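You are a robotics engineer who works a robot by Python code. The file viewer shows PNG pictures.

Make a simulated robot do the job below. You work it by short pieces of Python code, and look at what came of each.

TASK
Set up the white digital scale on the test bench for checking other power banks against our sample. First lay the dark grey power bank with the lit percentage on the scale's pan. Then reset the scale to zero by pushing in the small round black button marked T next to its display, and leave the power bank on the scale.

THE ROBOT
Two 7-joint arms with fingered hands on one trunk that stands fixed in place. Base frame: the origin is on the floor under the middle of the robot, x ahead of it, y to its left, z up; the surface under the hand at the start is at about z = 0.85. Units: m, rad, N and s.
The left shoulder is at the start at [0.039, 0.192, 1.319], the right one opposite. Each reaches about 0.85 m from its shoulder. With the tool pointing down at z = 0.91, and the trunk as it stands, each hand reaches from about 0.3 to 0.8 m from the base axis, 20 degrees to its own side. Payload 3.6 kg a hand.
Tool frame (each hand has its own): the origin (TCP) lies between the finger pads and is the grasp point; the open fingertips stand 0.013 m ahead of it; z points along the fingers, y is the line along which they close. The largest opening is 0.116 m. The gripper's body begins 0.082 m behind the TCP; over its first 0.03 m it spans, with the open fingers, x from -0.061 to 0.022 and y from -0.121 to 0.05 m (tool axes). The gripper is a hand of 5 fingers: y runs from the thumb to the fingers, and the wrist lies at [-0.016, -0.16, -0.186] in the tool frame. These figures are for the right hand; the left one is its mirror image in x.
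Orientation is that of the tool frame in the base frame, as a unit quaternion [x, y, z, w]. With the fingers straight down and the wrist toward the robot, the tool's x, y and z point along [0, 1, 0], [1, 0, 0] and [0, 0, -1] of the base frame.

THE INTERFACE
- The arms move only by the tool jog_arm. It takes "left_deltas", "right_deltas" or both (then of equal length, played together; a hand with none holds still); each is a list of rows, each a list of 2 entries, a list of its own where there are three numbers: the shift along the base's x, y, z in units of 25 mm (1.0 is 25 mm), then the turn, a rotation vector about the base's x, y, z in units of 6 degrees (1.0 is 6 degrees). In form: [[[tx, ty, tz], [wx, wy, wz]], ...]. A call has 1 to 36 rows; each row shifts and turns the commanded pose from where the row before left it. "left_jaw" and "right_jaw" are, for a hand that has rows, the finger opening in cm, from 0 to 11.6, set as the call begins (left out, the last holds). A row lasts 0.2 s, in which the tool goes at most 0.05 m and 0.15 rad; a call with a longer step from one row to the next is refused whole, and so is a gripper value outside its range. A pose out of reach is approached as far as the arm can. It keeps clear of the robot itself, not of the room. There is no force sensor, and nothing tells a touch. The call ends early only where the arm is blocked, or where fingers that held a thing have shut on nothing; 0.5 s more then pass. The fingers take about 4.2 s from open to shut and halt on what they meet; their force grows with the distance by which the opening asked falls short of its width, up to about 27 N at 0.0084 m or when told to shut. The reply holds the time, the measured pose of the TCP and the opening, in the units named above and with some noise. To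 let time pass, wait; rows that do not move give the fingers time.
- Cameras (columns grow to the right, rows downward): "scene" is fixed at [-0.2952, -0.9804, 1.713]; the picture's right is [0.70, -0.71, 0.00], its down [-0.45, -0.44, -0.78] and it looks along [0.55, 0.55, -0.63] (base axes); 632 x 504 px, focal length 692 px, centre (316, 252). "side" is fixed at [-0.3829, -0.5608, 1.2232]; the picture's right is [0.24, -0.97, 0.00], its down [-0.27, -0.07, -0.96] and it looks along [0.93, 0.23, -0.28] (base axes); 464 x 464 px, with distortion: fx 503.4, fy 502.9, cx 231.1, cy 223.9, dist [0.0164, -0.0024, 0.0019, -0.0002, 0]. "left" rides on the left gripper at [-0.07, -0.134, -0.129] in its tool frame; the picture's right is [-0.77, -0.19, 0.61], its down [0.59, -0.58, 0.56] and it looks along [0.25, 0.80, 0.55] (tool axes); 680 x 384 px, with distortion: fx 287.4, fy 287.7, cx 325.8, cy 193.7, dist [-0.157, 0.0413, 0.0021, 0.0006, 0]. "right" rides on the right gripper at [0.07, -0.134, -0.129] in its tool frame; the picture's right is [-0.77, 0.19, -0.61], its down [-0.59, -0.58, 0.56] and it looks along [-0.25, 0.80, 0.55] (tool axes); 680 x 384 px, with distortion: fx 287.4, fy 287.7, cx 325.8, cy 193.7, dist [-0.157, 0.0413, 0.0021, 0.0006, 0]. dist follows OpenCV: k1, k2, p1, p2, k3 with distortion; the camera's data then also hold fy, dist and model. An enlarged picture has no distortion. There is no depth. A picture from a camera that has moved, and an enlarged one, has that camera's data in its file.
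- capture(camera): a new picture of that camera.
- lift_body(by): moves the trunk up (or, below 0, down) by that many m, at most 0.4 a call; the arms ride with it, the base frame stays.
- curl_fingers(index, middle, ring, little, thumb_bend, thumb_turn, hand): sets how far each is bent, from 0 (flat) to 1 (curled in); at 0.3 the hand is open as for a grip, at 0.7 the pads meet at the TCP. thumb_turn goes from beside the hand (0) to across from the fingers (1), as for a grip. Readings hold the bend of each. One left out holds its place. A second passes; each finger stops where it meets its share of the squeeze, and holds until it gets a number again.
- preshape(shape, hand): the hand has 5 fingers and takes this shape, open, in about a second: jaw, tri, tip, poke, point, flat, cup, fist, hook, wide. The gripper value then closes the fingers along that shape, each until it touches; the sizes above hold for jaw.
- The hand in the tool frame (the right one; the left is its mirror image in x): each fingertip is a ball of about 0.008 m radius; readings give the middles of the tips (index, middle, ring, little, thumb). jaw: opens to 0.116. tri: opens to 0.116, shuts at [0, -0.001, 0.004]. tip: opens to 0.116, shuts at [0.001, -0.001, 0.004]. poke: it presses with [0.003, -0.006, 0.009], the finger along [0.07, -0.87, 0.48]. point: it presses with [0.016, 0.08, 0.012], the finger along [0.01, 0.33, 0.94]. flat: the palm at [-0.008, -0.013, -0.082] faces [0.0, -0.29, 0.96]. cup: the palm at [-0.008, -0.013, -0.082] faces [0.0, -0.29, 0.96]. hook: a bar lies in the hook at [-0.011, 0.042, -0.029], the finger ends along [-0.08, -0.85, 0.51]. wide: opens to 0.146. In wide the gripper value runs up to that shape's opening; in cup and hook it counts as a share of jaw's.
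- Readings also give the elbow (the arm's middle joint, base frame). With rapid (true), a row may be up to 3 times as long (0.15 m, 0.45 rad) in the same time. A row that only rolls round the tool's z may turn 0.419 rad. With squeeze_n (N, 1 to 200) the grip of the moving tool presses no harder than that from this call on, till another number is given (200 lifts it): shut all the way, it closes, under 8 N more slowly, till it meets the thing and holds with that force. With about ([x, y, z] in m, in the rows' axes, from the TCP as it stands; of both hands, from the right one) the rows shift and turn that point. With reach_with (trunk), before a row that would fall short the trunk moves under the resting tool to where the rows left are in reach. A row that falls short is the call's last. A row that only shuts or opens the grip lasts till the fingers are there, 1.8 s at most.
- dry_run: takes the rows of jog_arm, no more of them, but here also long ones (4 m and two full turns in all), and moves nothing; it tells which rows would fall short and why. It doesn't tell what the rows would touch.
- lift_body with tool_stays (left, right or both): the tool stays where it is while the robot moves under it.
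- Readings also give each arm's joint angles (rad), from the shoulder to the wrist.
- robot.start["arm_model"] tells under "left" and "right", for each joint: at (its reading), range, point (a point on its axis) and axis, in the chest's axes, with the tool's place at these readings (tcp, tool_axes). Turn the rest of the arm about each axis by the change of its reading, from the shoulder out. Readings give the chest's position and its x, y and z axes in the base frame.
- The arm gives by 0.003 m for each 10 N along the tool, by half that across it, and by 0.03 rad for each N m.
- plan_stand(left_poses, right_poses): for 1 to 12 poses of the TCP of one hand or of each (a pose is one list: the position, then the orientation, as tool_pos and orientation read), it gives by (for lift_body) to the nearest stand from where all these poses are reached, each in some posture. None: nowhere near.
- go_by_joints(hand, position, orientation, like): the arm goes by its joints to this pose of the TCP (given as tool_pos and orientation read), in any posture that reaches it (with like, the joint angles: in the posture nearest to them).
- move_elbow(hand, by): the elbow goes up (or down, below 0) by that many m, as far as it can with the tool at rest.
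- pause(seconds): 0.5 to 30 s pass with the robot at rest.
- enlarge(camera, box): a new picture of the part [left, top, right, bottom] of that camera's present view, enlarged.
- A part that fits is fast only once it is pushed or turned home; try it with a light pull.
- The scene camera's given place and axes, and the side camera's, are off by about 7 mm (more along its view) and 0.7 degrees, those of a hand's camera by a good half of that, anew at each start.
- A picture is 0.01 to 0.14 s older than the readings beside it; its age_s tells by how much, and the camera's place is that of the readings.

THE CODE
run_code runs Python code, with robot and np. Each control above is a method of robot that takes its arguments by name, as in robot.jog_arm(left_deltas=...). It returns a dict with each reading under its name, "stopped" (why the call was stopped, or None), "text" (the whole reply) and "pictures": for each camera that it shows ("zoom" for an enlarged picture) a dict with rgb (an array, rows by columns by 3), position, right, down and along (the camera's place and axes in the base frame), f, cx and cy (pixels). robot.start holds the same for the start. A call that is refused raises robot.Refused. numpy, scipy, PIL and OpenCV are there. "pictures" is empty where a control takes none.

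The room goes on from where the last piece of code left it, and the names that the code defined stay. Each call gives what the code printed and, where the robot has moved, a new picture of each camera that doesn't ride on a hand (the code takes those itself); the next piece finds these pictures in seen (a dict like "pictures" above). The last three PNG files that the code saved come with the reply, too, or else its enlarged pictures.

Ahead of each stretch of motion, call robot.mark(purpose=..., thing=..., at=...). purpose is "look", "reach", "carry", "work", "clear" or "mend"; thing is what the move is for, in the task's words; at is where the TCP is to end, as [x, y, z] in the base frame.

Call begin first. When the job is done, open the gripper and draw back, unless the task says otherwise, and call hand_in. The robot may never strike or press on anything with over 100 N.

Request:
begin()

```text
The code runs in /workdir/runs/start0.
time: 0.0
left_tool_pos: [0.4253, -0.0782, 1.0973]
left_orientation: [0.707, 0.707, 0.0, 0.0]
left_opening: 0.1159
left_shape: jaw
left_bend: [0.3, 0.3, 0.3, 0.3, 0.3, 0.98]
left_fingertips: [[-0.0096, 0.0664, 0.005], [0.01, 0.0664, 0.0042], [0.0281, 0.0659, 0.0002], [0.0445, 0.065, -0.0198], [0.0005, -0.0666, 0.0037]]
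left_joint angles: [0.553, -0.159, -0.714, 2.136, -0.445, -2.002, 0.62]
left_elbow: [0.1906, 0.1083, 1.0602]
right_tool_pos: [0.3552, -0.4533, 1.0731]
right_orientation: [0.707, 0.707, 0.0, 0.0]
right_opening: 0.1159
right_shape: jaw
right_bend: [0.3, 0.3, 0.3, 0.3, 0.3, 0.98]
right_fingertips: [[0.0099, 0.0661, 0.0055], [-0.0102, 0.0667, 0.0051], [-0.0285, 0.0661, 0.0], [-0.0437, 0.0661, -0.0204], [-0.0004, -0.0664, 0.003]]
right_joint angles: [-0.824, 1.257, 0.668, 2.149, 1.222, -0.695, 0.229]
right_elbow: [-0.094, -0.4841, 1.2795]
trunk travel left (down, up): [-0.509, 0.253]
chest position: [0.0079, -0.0004, 1.3173]
chest axes: [[0.9996, 0.0, -0.0271], [0.0, 1.0, 0.0004], [0.0271, -0.0004, 0.9996]]
at 0 s; pictures: scene, side
```

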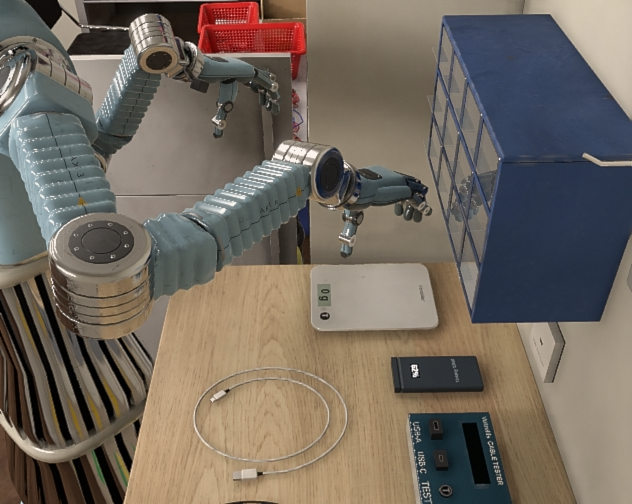

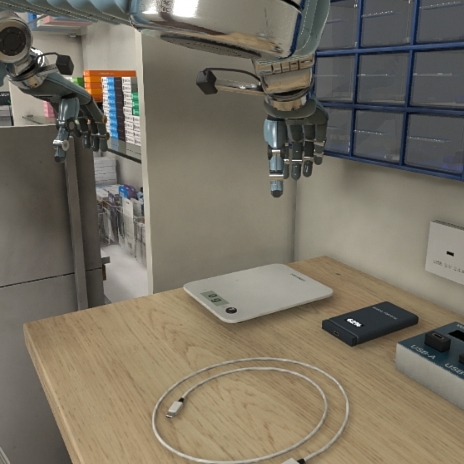

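```python
import cv2, json
from PIL import Image
print(robot.start.keys())
for k,v in robot.start['pictures'].items():
    print(k,{a:b for a,b in v.items() if a!='rgb'})
print(robot.start['arm_model'])
z1=robot.enlarge(camera='scene',box=[295,245,455,345])['pictures']['zoom']
z2=robot.enlarge(camera='scene',box=[375,330,505,420])['pictures']['zoom']
r0=robot.capture(camera='right')['pictures']['right']
for n,p in (('z1',z1),('z2',z2),('r0',r0)):
    print(n,p['rgb'].shape,{a:b for a,b in p.items() if a!='rgb'})
    Image.fromarray(p['rgb']).save(n+'.png')
```

```text
dict_keys(['stopped', 'text', 'time', 'left_tool_pos', 'left_orientation', 'left_opening', 'left_shape', 'left_bend', 'left_fingertips', 'left_joint angles', 'left_elbow', 'right_tool_pos', 'right_orientation', 'right_opening', 'right_shape', 'right_bend', 'right_fingertips', 'right_joint angles', 'right_elbow', 'trunk travel left (down, up)', 'chest position', 'chest axes', 'pictures', 'arm_model'])
scene {'position': array([-0.2952, -0.9804,  1.713 ]), 'right': array([ 0.7012, -0.713 ,  0.    ]), 'down': array([-0.4477, -0.4403, -0.7783]), 'along': array([ 0.5549,  0.5457, -0.6279]), 'f': 692.4, 'cx': 316.0, 'cy': 252.0, 'age_s': 0.087}
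right {'position': array([ 0.2216, -0.3833,  1.2047]), 'right': array([ 0.1887, -0.7677,  0.6123]), 'down': array([-0.5759, -0.5915, -0.5642]), 'along': array([ 0.7954, -0.2462, -0.5538]), 'f': 287.4, 'cx': 325.8, 'cy': 193.7, 'fy': 287.7, 'dist': array([-0.157 ,  0.0413,  0.0021,  0.0006,  0.    ]), 'model': 'radial', 'age_s': 0.084}
left {'position': array([ 0.2917, -0.1462,  1.2248]), 'right': array([-0.1861, -0.7692, -0.6113]), 'down': array([-0.5779,  0.5888, -0.565 ]), 'along': array([ 0.7946,  0.2481, -0.5541]), 'f': 287.4, 'cx': 325.8, 'cy': 193.7, 'fy': 287.7, 'dist': array([-0.157 ,  0.0413,  0.0021,  0.0006,  0.    ]), 'model': 'radial', 'age_s': 0.081}
side {'position': array([-0.3829, -0.5608,  1.2232]), 'right': array([ 0.2439, -0.9698,  0.    ]), 'down': array([-0.2724, -0.0685, -0.9597]), 'along': array([ 0.9308,  0.2341, -0.2809]), 'f': 503.4, 'cx': 231.1, 'cy': 223.9, 'fy': 502.9, 'dist': array([ 0.0164, -0.0024,  0.0019, -0.0002,  0.    ]), 'model': 'radial', 'age_s': 0.102}
{'left': {'at': [0.55362, -0.15917, -0.71367, 2.13576, -0.44488, -2.00154, 0.62029], 'range': [[-1.15192, 2.96706], [-0.40143, 2.56563], [-2.56563, 2.56563], [0.03491, 2.51327], [-2.86234, 2.86234], [-2.00713, 2.00713], [-3.00197, 3.00197]], 'point': [[0.0198, 0.1252, 0.0001], [0.0304, 0.1923, 0.0029], [0.0745, 0.1737, -0.0775], [0.1918, 0.1085, -0.2523], [0.2259, 0.0433, -0.1897], [0.2576, -0.0601, -0.0264], [0.2995, -0.0601, -0.0621]], 'axis': [[0.0, -0.9555, -0.2951], [0.8506, -0.1552, 0.5024], [-0.4714, 0.1984, 0.8593], [-0.7329, -0.6301, -0.2566], [-0.1619, 0.5279, -0.8337], [-0.3772, -0.8138, -0.442], [-0.761, 0.0003, 0.6488]], 'slides': [False, False, False, False, False, False, False], 'tcp': [0.4227, -0.0764, -0.2084], 'tool_axes': [[0.0, 1.0, -0.0004], [0.9996, 0.0, 0.0271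], [0.0271, -0.0004, -0.9996]]}, 'right': {'at': [-0.82345, 1.25611, 0.66794, 2.1478, 1.22103, -0.69464, 0.22846], 'range': [[-1.15192, 2.96706], [-0.40143, 2.56563], [-2.56563, 2.56563], [0.03491, 2.51327], [-2.86234, 2.86234], [-2.00713, 2.00713], [-3.00197, 3.00197]], 'point': [[0.0198, -0.124, 0.0002], [0.005, -0.1901, 0.0064], [-0.0345, -0.274, -0.0061], [-0.1005, -0.4817, -0.0385], [-0.0053, -0.4968, -0.0458], [0.1884, -0.4683, -0.0506], [0.2302, -0.4683, -0.0863]], 'axis': [[-0.0001, -0.9552, 0.2959], [-0.6799, 0.2171, 0.7005], [-0.423, -0.8964, -0.1328], [0.0492, -0.1691, 0.9844], [0.9891, 0.1455, -0.0245], [0.1475, -0.9737, 0.1734], [0.7607, -0.0004, -0.649]], 'slides': [False, False, False, False, False, False, False], 'tcp': [0.3534, -0.4522, -0.2326], 'tool_axes': [[-0.0005, 1.0, -0.0011], [0.9996, 0.0005, 0.0267], [0.0267, -0.0011, -0.9996]]}}
z1 (504, 632, 3) {'position': array([-0.2952, -0.9804,  1.713 ]), 'right': array([ 0.7012, -0.713 ,  0.    ]), 'down': array([-0.4477, -0.4403, -0.7783]), 'along': array([ 0.5549,  0.5457, -0.6279]), 'f': 2734.8, 'cx': 82.9, 'cy': 82.2, 'age_s': 0.087}
z2 (504, 632, 3) {'position': array([-0.2952, -0.9804,  1.713 ]), 'right': array([ 0.7012, -0.713 ,  0.    ]), 'down': array([-0.4477, -0.4403, -0.7783]), 'along': array([ 0.5549,  0.5457, -0.6279]), 'f': 3366.0, 'cx': -286.8, 'cy': -346.0, 'age_s': 0.087}
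r0 (384, 680, 3) {'position': array([ 0.2216, -0.3833,  1.2047]), 'right': array([ 0.1887, -0.7677,  0.6123]), 'down': array([-0.5759, -0.5915, -0.5642]), 'along': array([ 0.7954, -0.2462, -0.5538]), 'f': 287.4, 'cx': 325.8, 'cy': 193.7, 'fy': 287.7, 'dist': array([-0.157 ,  0.0413,  0.0021,  0.0006,  0.    ]), 'model': 'radial', 'age_s': 0.084}
at 0 s; pictures: z1.png, z2.png, r0.png
```

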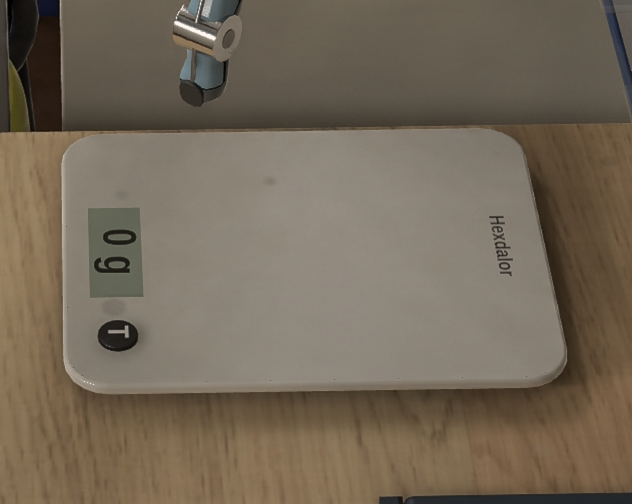

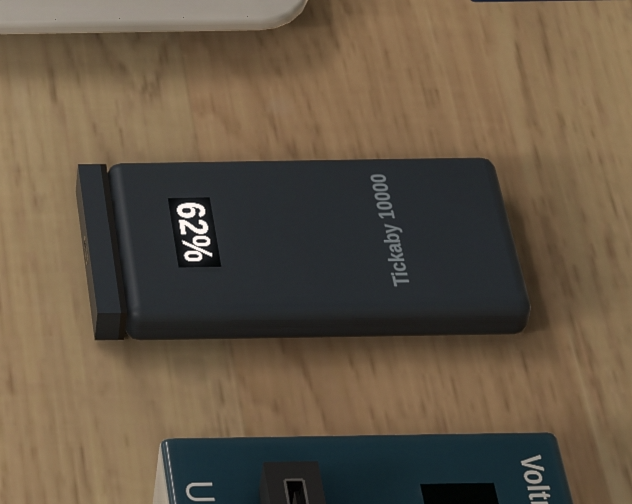

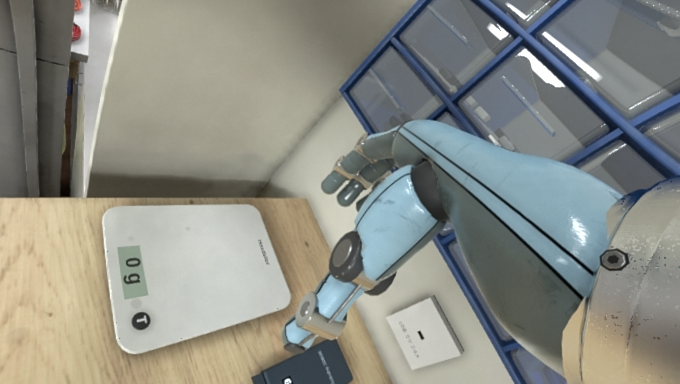

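```python
z3=robot.enlarge(camera='side',box=[175,240,345,345])['pictures']['zoom']
z4=robot.enlarge(camera='side',box=[310,275,430,365])['pictures']['zoom']
z5=robot.enlarge(camera='right',box=[80,180,380,384])['pictures']['zoom']
for n,p in (('z3',z3),('z4',z4),('z5',z5)):
    print(n,p['rgb'].shape,{a:b for a,b in p.items() if a!='rgb'})
    Image.fromarray(p['rgb']).resize((p['rgb'].shape[1]*2,p['rgb'].shape[0]*2),Image.LANCZOS).save(n+'.png')
```

```text
z3 (464, 464, 3) {'position': array([-0.3829, -0.5608,  1.2232]), 'right': array([ 0.2439, -0.9698,  0.    ]), 'down': array([-0.2724, -0.0685, -0.9597]), 'along': array([ 0.9308,  0.2341, -0.2809]), 'f': 1374.8, 'cx': 153.1, 'cy': 44.9, 'age_s': 0.102}
z4 (464, 464, 3) {'position': array([-0.3829, -0.5608,  1.2232]), 'right': array([ 0.2439, -0.9698,  0.    ]), 'down': array([-0.2724, -0.0685, -0.9597]), 'along': array([ 0.9308,  0.2341, -0.2809]), 'f': 1952.7, 'cx': -305.5, 'cy': -139.7, 'age_s': 0.102}
z5 (385, 680, 3) {'position': array([ 0.2216, -0.3833,  1.2047]), 'right': array([ 0.1887, -0.7677,  0.6123]), 'down': array([-0.5759, -0.5915, -0.5642]), 'along': array([ 0.7954, -0.2462, -0.5538]), 'f': 467.0, 'cx': 526.0, 'cy': 26.0, 'age_s': 0.084}
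at 0 s; pictures: z3.png, z4.png, z5.png
```

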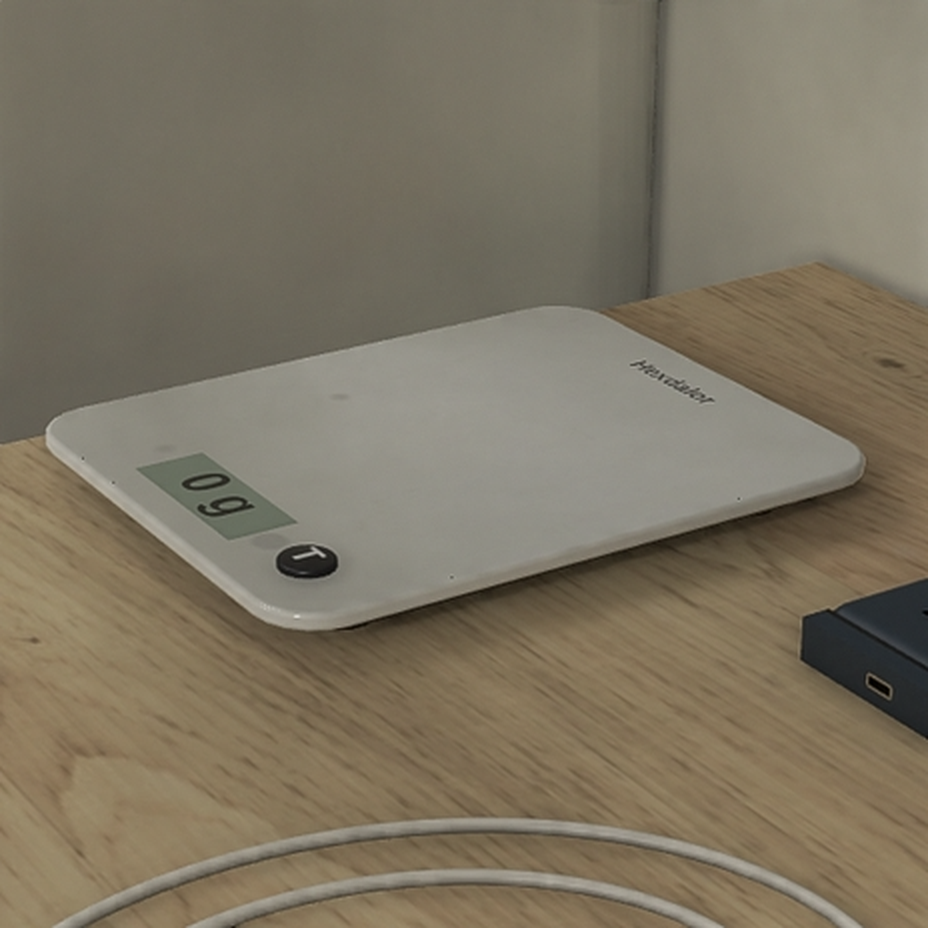

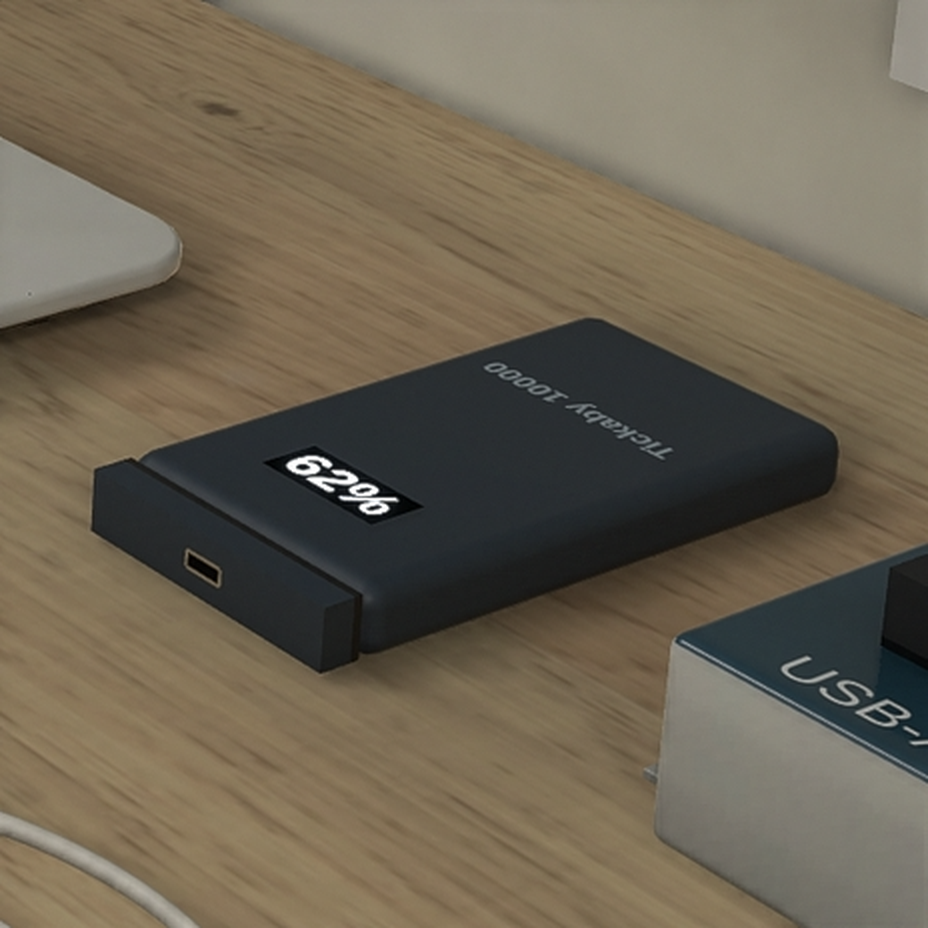

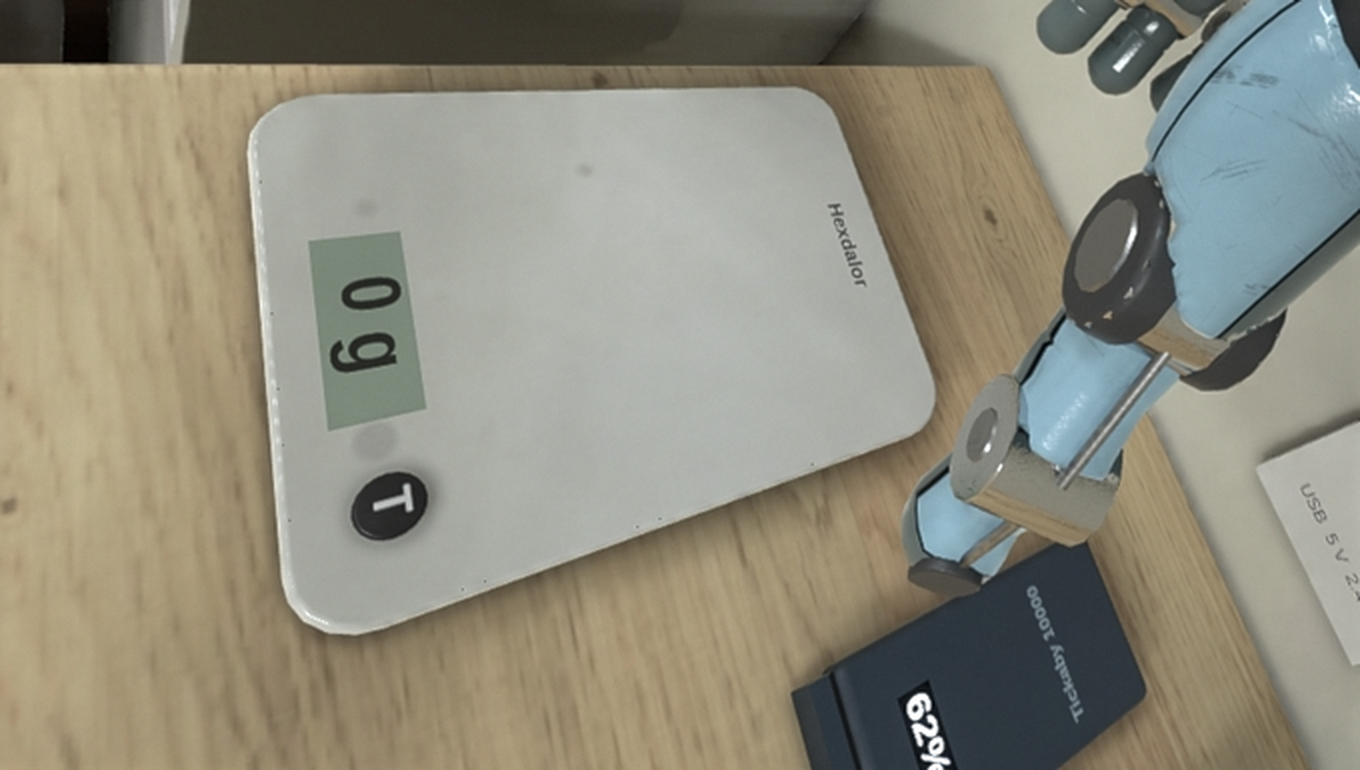

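```python
def ray(p,uv):
    u,v=uv
    if 'dist' in p:
        K=np.array([[p['f'],0,p['cx']],[0,p.get('fy',p['f']),p['cy']],[0,0,1]])
        x,y=cv2.undistortPointsIter(np.array([[[u,v]]],float),K,np.array(p['dist']),None,None,(3,100,1e-9))[0,0]
    else:
        x=(u-p['cx'])/p['f'];y=(v-p['cy'])/p['f']
    d=x*np.array(p['right'])+y*np.array(p['down'])+np.array(p['along'])
    return np.array(p['position']),d/np.linalg.norm(d)
def tri(*obs):
    A=np.zeros((3,3));b=np.zeros(3);rs=[ray(p,uv) for p,uv in obs]
    for o,d in rs:
        M=np.eye(3)-np.outer(d,d);A+=M;b+=M@o
    X=np.linalg.solve(A,b)
    return X.round(4),[round(float(np.linalg.norm(np.cross(X-o,d))),4) for o,d in rs]
def onz(p,uv,z):
    o,d=ray(p,uv);return (o+d*(z-o[2])/d[2]).round(4)
def proj(p,X):
    d=np.array(X)-p['position'];x=d@p['right']/(d@p['along']);y=d@p['down']/(d@p['along'])
    if 'dist' in p:
        k1,k2,p1,p2,k3=p['dist'];r=x*x+y*y;s=1+k1*r+k2*r*r+k3*r**3
        x,y=x*s+2*p1*x*y+p2*(r+2*x*x),y*s+p1*(r+2*y*y)+2*p2*x*y
    return np.array([p['cx']+p['f']*x,p['cy']+p.get('fy',p['f'])*y])
h=lambda u,v:(u/2,v/2)
F={
'dA':[(z1,(88.5,208.5)),(z3,h(136,468)),(z5,h(308.5,240))],
'dB':[(z1,(140,208)),(z3,h(203,453)),(z5,h(400,231.5))],
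'dC':[(z1,(143,296.5)),(z3,h(298,523)),(z5,h(426.5,408))],
'dD':[(z1,(90,297)),(z3,h(229,540)),(z5,h(329,431))],
'T':[(z1,(117.5,333.5)),(z3,h(307,558)),(z5,h(390,505))],
'spot':[(z1,(270,181.5)),(z3,h(340,397)),(z5,h(585,170))],
'capFar':[(z2,(79,164.5)),(z4,h(94,468))],
'capNear':[(z2,(97,314)),(z4,h(325,607))],
'capNearB':[(z2,(95,339)),(z4,h(323,672))],
'p1':[(z2,(168,198)),(z4,h(264,461)),(z5,h(898,697))],
'p2':[(z2,(210,197)),(z4,h(314,446)),(z5,h(930,680))],
'p3':[(z2,(221,266)),(z4,h(424,507))],
'p4':[(z2,(178,267)),(z4,h(373,524))],
'tcorner':[(z3,h(820,262)),(z5,h(990,68))],
'knot':[(z3,h(887,362)),(z5,h(990,215))],
'tester':[(z2,(163,440)),(z4,h(677,638))],
}
for k,o in F.items(): print(k,tri(*o), tri(*o[:2]))
z6=robot.enlarge(camera='scene',box=[320,140,460,270])['pictures']['zoom']
z7=robot.enlarge(camera='side',box=[190,50,350,210])['pictures']['zoom']
l0=robot.capture(camera='left')['pictures']['left']
from scipy.spatial.transform import Rotation as Rot
def save(n,p,s=2,pts=()):
    im=cv2.resize(p['rgb'],None,fx=s,fy=s,interpolation=cv2.INTER_LANCZOS4).copy()
    for X in pts:
        u=proj(p,X)*s
        if np.all(np.abs(u)<1e4): cv2.drawMarker(im,(int(round(u[0])),int(round(u[1]))),(255,0,0),cv2.MARKER_CROSS,12,1)
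    Image.fromarray(im).save(n+'.png')
def tips(r,hd='right'):
    return Rot.from_quat(r[hd+'_orientation']).apply(np.array(r[hd+'_fingertips']))+np.array(r[hd+'_tool_pos'])
save('z6',z6,2,tips(robot.start));save('z7',z7,2,tips(robot.start));save('l0',l0,2)
```

```text
dA (array([ 0.3822, -0.3123,  0.865 ]), [0.0055, 0.0015, 0.0048]) (array([ 0.3929, -0.3083,  0.8593]), [0.0013, 0.0013])
dB (array([ 0.3993, -0.3294,  0.8646]), [0.0056, 0.0015, 0.0048]) (array([ 0.41  , -0.3256,  0.8593]), [0.0015, 0.0015])
dC (array([ 0.3558, -0.3722,  0.8654]), [0.006, 0.0019, 0.0047]) (array([ 0.3672, -0.3683,  0.8591]), [0.0017, 0.0017])
dD (array([ 0.3384, -0.3555,  0.866 ]), [0.0061, 0.0019, 0.0048]) (array([ 0.3503, -0.3511,  0.859 ]), [0.0015, 0.0015])
T (array([ 0.3286, -0.3819,  0.868 ]), [0.0063, 0.002, 0.005]) (array([ 0.3405, -0.3779,  0.861 ]), [0.0017, 0.0017])
spot (array([ 0.4568, -0.3607,  0.8638]), [0.0054, 0.0015, 0.0044]) (array([ 0.4661, -0.3576,  0.8598]), [0.0021, 0.0021])
capFar (array([ 0.3496, -0.5223,  0.8564]), [0.0027, 0.0027]) (array([ 0.3496, -0.5223,  0.8564]), [0.0027, 0.0027])
capNear (array([ 0.3026, -0.5688,  0.8569]), [0.003, 0.003]) (array([ 0.3026, -0.5688,  0.8569]), [0.003, 0.003])
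capNearB (array([ 0.3031, -0.569 ,  0.8433]), [0.0035, 0.0035]) (array([ 0.3031, -0.569 ,  0.8433]), [0.0035, 0.0035])
p1 (array([ 0.3459, -0.5569,  0.8648]), [0.0068, 0.0027, 0.0048]) (array([ 0.3563, -0.5554,  0.8592]), [0.0032, 0.0032])
p2 (array([ 0.3553, -0.5669,  0.8651]), [0.0072, 0.0029, 0.0048]) (array([ 0.3669, -0.565 ,  0.8586]), [0.0033, 0.0033])
p3 (array([ 0.3451, -0.5865,  0.8589]), [0.0036, 0.0036]) (array([ 0.3451, -0.5865,  0.8589]), [0.0036, 0.0036])
p4 (array([ 0.3346, -0.5768,  0.8593]), [0.0035, 0.0035]) (array([ 0.3346, -0.5768,  0.8593]), [0.0035, 0.0035])
tcorner (array([ 0.6839, -0.5064,  0.8437]), [0.0004, 0.0004]) (array([ 0.6839, -0.5064,  0.8437]), [0.0004, 0.0004])
knot (array([ 0.575 , -0.5381,  0.8461]), [0.0003, 0.0003]) (array([ 0.575 , -0.5381,  0.8461]), [0.0003, 0.0003])
tester (array([ 0.2604, -0.6272,  0.8821]), [0.0036, 0.0036]) (array([ 0.2604, -0.6272,  0.8821]), [0.0036, 0.0036])
at 0 s; pictures: z6.png, z7.png, l0.png
```

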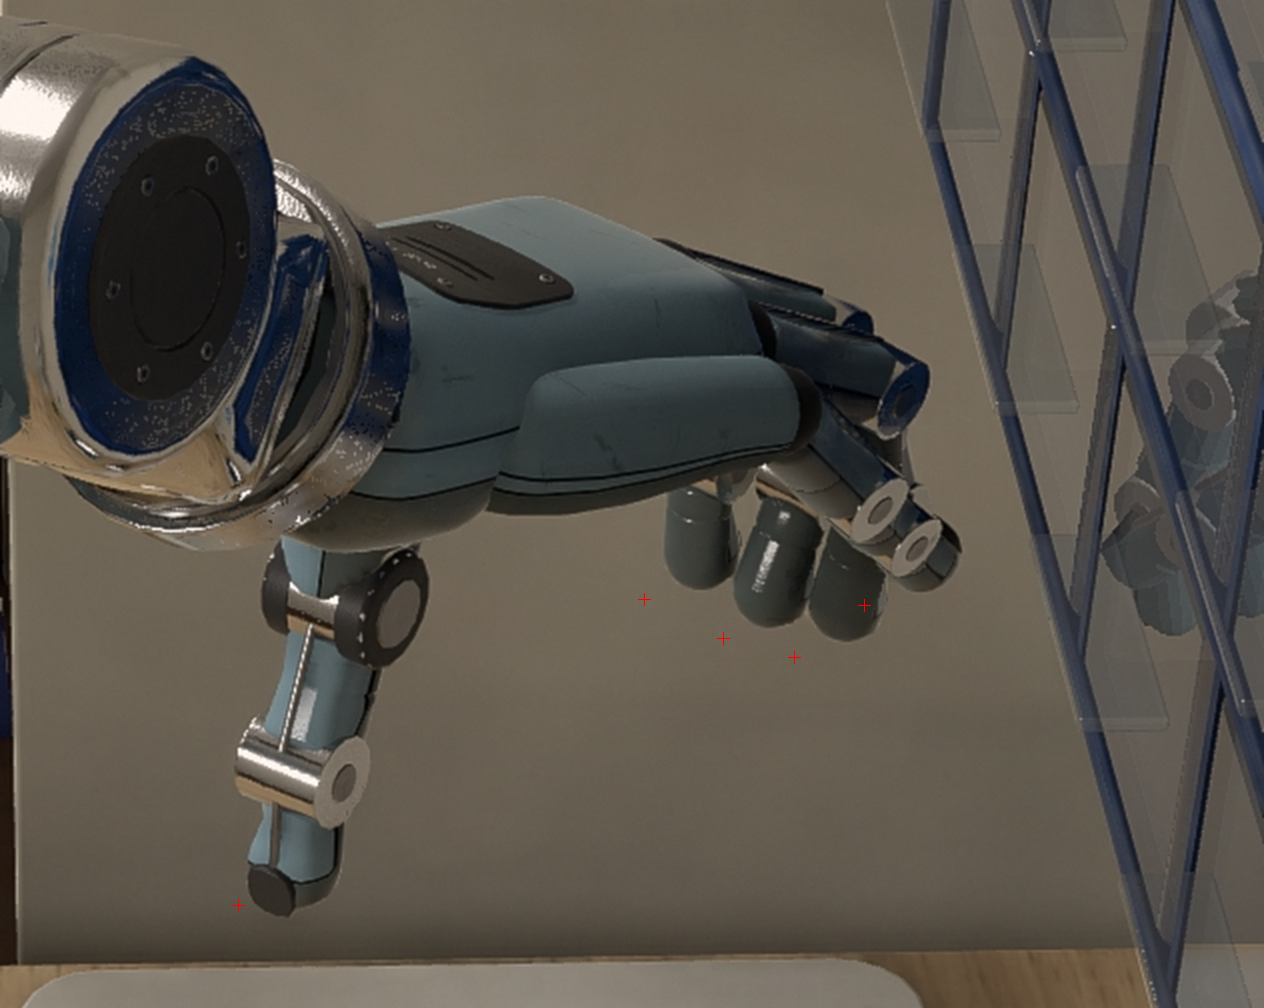

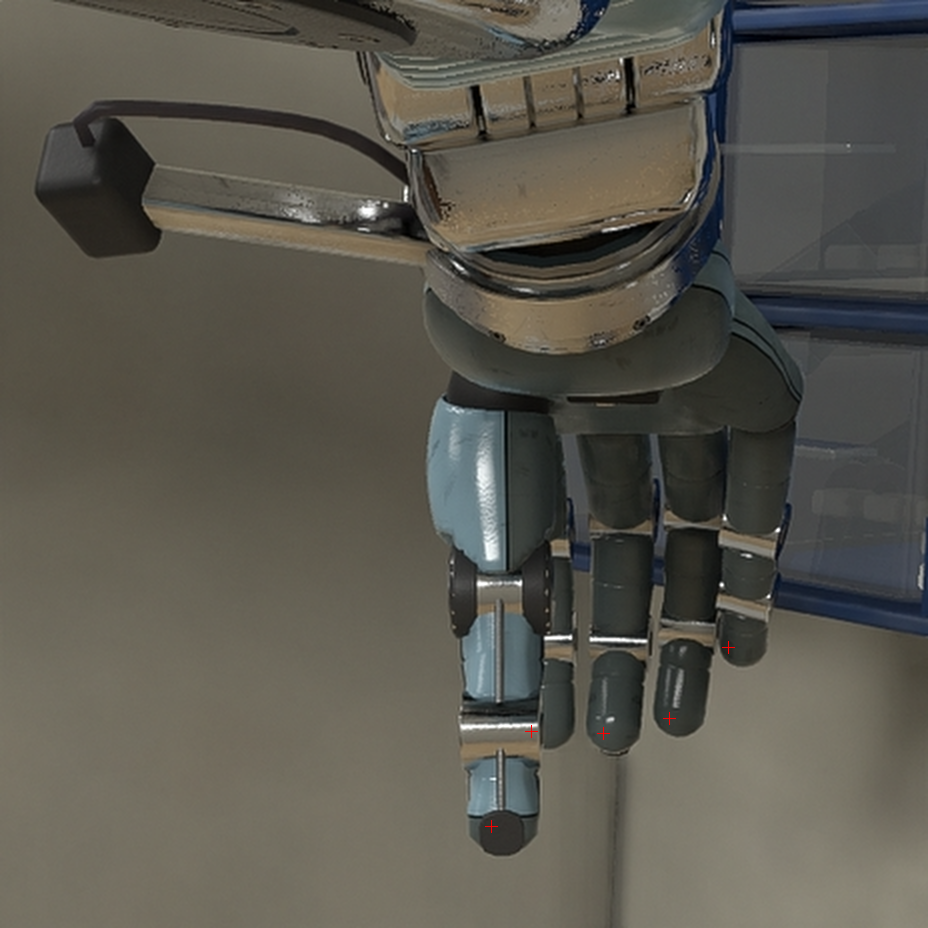

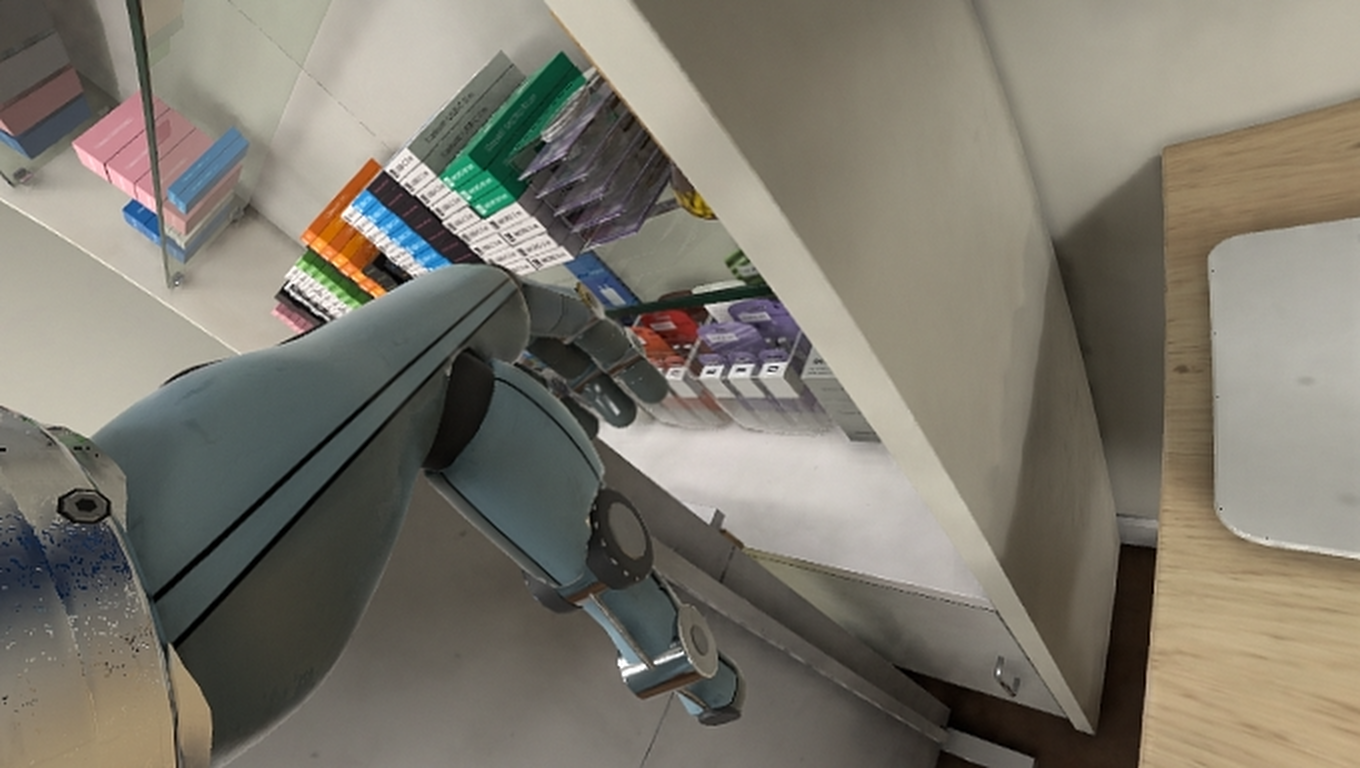

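```python
z8=robot.enlarge(camera='scene',box=[190,55,300,145])['pictures']['zoom']
z9=robot.enlarge(camera='side',box=[35,85,125,175])['pictures']['zoom']
z10=robot.enlarge(camera='right',box=[270,110,440,230])['pictures']['zoom']
save('z8',z8,2,tips(robot.start,'left'));save('z9',z9,2,tips(robot.start,'left'));save('z10',z10,2,tips(robot.start))
```

```text
at 0 s; pictures: z8.png, z9.png, z10.png
```

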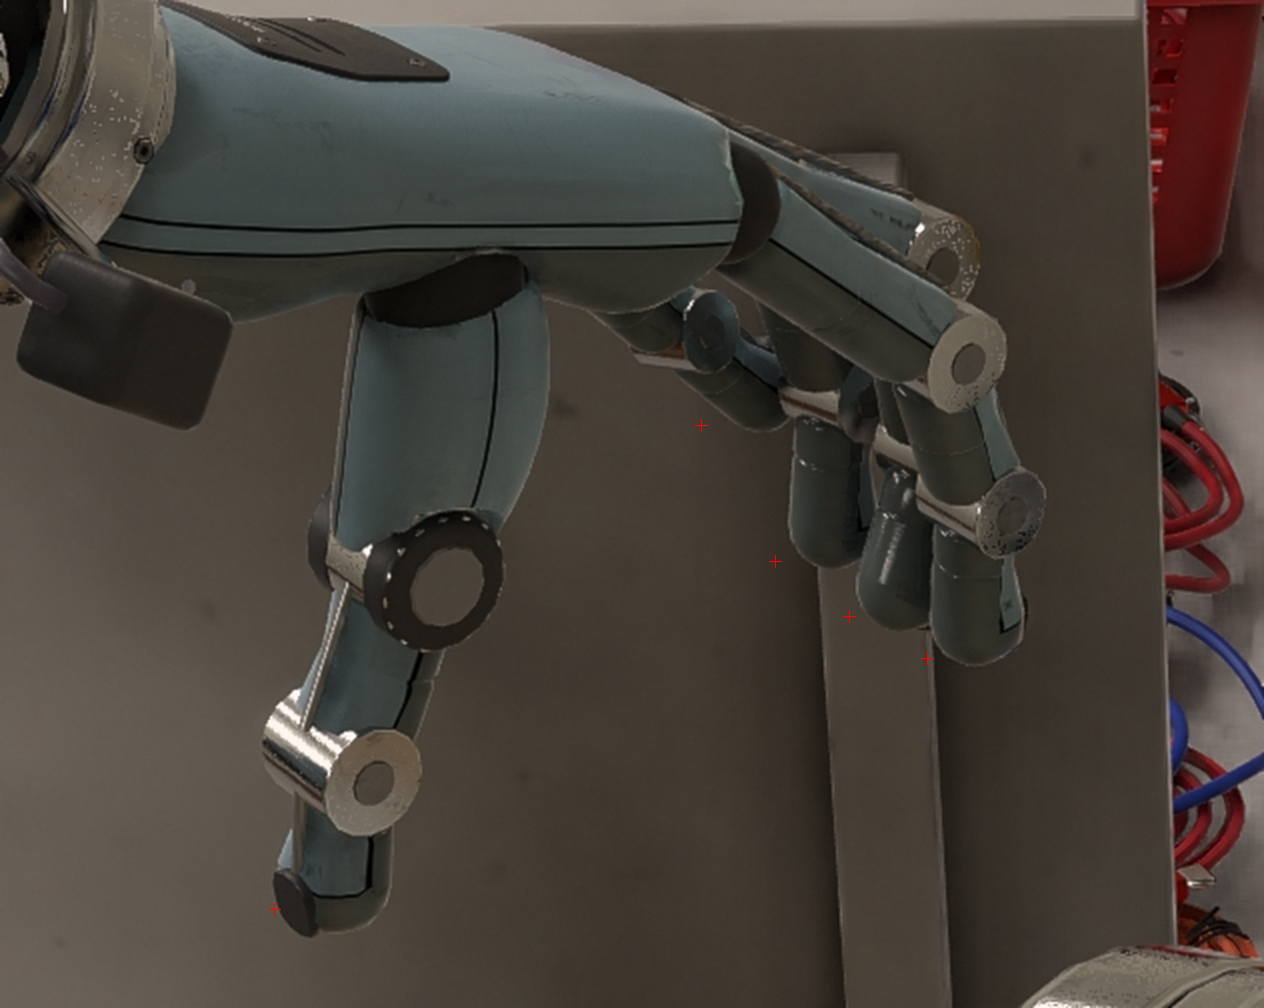

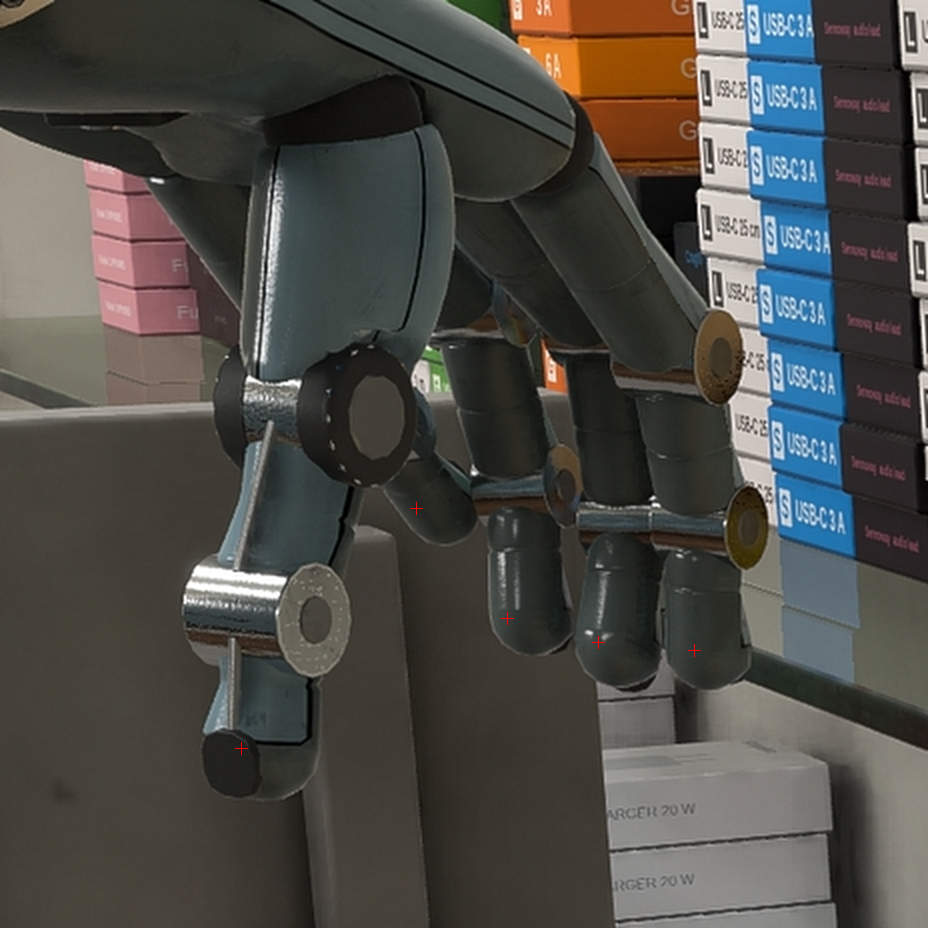

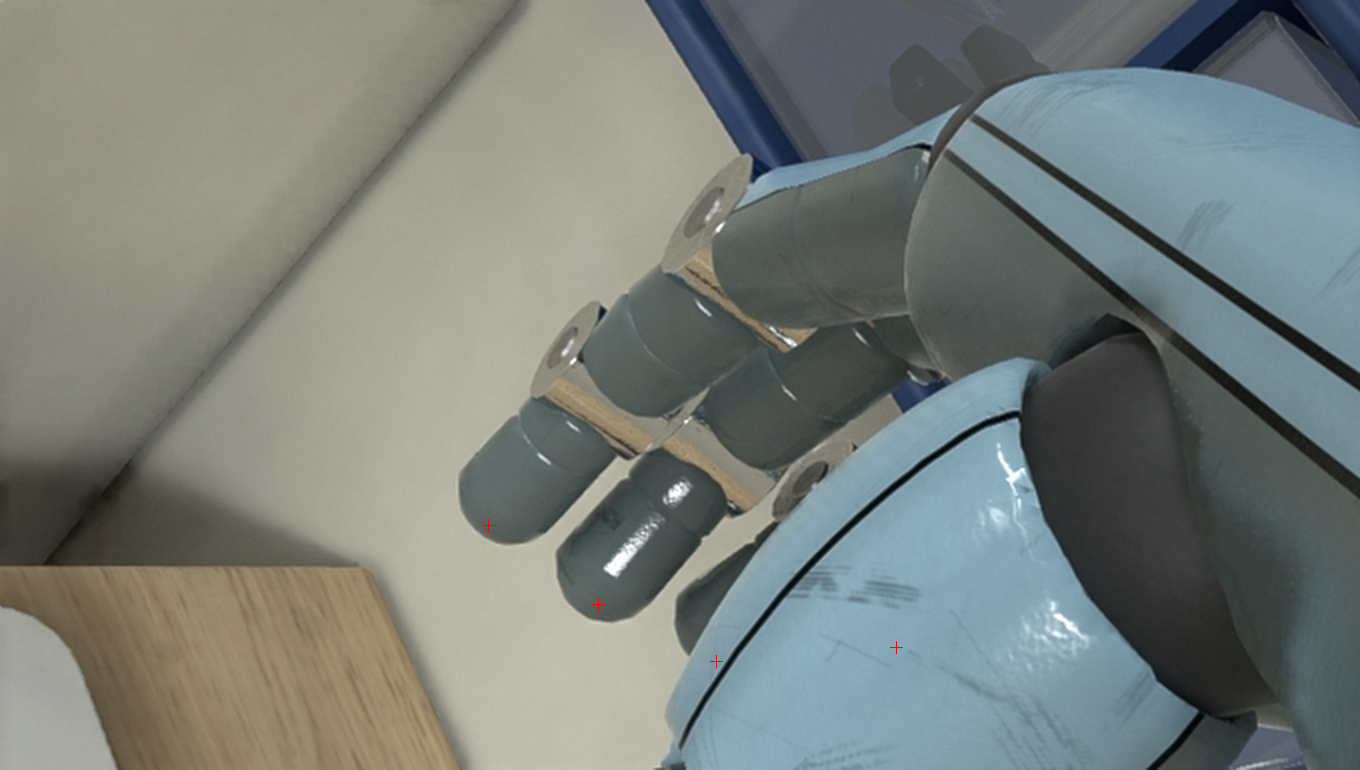

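```python
from scipy.optimize import least_squares
sc0=robot.start['pictures']['scene'];sd0=robot.start['pictures']['side']
for p in (z1,z2,z6,z8,sc0):p['cam']='scene'
for p in (z3,z4,z7,z9,sd0):p['cam']='side'
for p in (z5,z10,r0):p['cam']='right'
l0['cam']='left'
cams=['scene','side','right','left']
def corr(p,c):
    M=np.array([p['right'],p['down'],p['along']]).T
    q=dict(p);q['position']=np.array(p['position'])+M@c[:3]
    M2=M@Rot.from_rotvec(c[3:]).as_matrix()
    q['right'],q['down'],q['along']=M2.T
    return q
tr=tips(robot.start);tl=tips(robot.start,'left')
G=[]
for p,T,uv in [(z6,tr,[(699,555),(770,591),(845,605),(925,558),(297,870)]),(z7,tr,[None,(613,724),(680,712),(743,643),(503,822)]),(z8,tl,[(976,620),(899,587),(831,525),(760,390),(338,885)]),(z9,tl,[(706,648),(617,646),(528,615),(440,508),(270,752)]),(z10,tr,[(508,494),(609,569)]),(l0,tl,[(647,384),(618,408)])]:
    for X,u in zip(T,uv):
        if u: G.append((p,X,h(*u)))
F['tcorner'].append((l0,h(1163,148)));F['spot'].append((l0,h(1305,381)))
F['knot2']=[(l0,h(1183,370)),(z5,h(599,79))]
F['cabFarLow']=[(r0,(340,91)),(sc0,(428,163))]
planes=[['dA','dB','dC','dD','spot'],['p1','p2','p3','p4'],['tcorner','knot','knot2','capNearB'],['capFar','capNear']]
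def BA(verbose=True):
    global C,P
    names=[k for k in F if k!='cabFarLow']
    x0=np.r_[np.zeros(24),np.concatenate([tri(*F[k])[0] for k in names])]
    def err(p,X,uv):
        return (proj(p,X)-uv)/p['f']*((X-p['position'])@p['along'])
    def res(x):
        c={n:x[6*i:6*i+6] for i,n in enumerate(cams)};pt={k:x[24+3*i:27+3*i] for i,k in enumerate(names)}
        r=[]
        for n in cams:
            s=1 if n in('scene','side') else .6
            r+=list(c[n]/(s*np.array([.005,.005,.009,.008,.008,.008])))
        for p,X,uv in G: r+=list(err(corr(p,c[p['cam']]),X,uv)/.001)
        for k in names:
            for p,uv in F[k]: r+=list(err(corr(p,c[p['cam']]),pt[k],uv)/(.001 if k=='tcorner' else .0005))
        for pl in planes:
            z=np.array([pt[k][2] for k in pl]);r+=list((z-z.mean())/.0005)
        return np.array(r)
    s=least_squares(res,x0,loss='soft_l1',x_scale=.01)
    C={n:s.x[6*i:6*i+6] for i,n in enumerate(cams)};P={k:s.x[24+3*i:27+3*i] for i,k in enumerate(names)}
    sd=np.sqrt(np.diag(np.linalg.inv(s.jac.T@s.jac)))
    print('rms',np.sqrt(np.mean(s.fun**2)),np.abs(s.fun).max())
    for n in cams:print(n,C[n].round(4))
    for i,k in enumerate(names):print(k,P[k].round(4),sd[24+3*i:27+3*i].round(4))
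BA()
cc=lambda p:corr(p,C[p['cam']])
print(tri(*[(cc(p),u) for p,u in F['cabFarLow']]))
save('sc0',sc0,2);save('sd0',sd0,2);save('r0',r0,2)
```

```text
rms 0.5477742740890273 2.4603040929678293
scene [-0.005   0.0038 -0.0037 -0.0032 -0.006   0.0138]
side [-0.0011  0.0027  0.0004  0.0021 -0.0031  0.0022]
right [-0.0018  0.004  -0.0019 -0.0037 -0.0034 -0.0024]
left [-0.0009 -0.0018 -0.0047  0.0118  0.0017 -0.0037]
dA [ 0.3681 -0.3131  0.8688] [0.0014 0.0008 0.0011]
dB [ 0.3846 -0.3301  0.8687] [0.0014 0.0007 0.0011]
dC [ 0.3426 -0.3718  0.8686] [0.0013 0.0007 0.0011]
dD [ 0.3258 -0.3552  0.8688] [0.0012 0.0007 0.0011]
T [ 0.3161 -0.3811  0.8706] [0.0012 0.0007 0.0012]
spot [ 0.4401 -0.3612  0.8685] [0.0015 0.0007 0.0011]
capFar [ 0.326  -0.5219  0.8644] [0.0015 0.0008 0.0013]
capNear [ 0.2803 -0.5671  0.8645] [0.0014 0.0008 0.0013]
capNearB [ 0.2808 -0.5672  0.8511] [0.0015 0.0008 0.0013]
p1 [ 0.3336 -0.5539  0.8661] [0.0013 0.0008 0.0011]
p2 [ 0.343  -0.5637  0.8662] [0.0013 0.0008 0.0011]
p3 [ 0.3222 -0.5845  0.8661] [0.0014 0.0008 0.0012]
p4 [ 0.3121 -0.5749  0.8662] [0.0014 0.0008 0.0012]
tcorner [ 0.6634 -0.5024  0.8507] [0.0027 0.0013 0.0014]
knot [ 0.56   -0.5342  0.8509] [0.0021 0.001  0.0014]
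tester [ 0.2397 -0.6241  0.8884] [0.0015 0.0008 0.0013]
knot2 [ 0.4924 -0.34    0.8511] [0.0017 0.0008 0.0014]
(array([ 0.5409, -0.4081,  1.0947]), [0.0053, 0.0053])
at 0 s; pictures: sc0.png, sd0.png, r0.png
```

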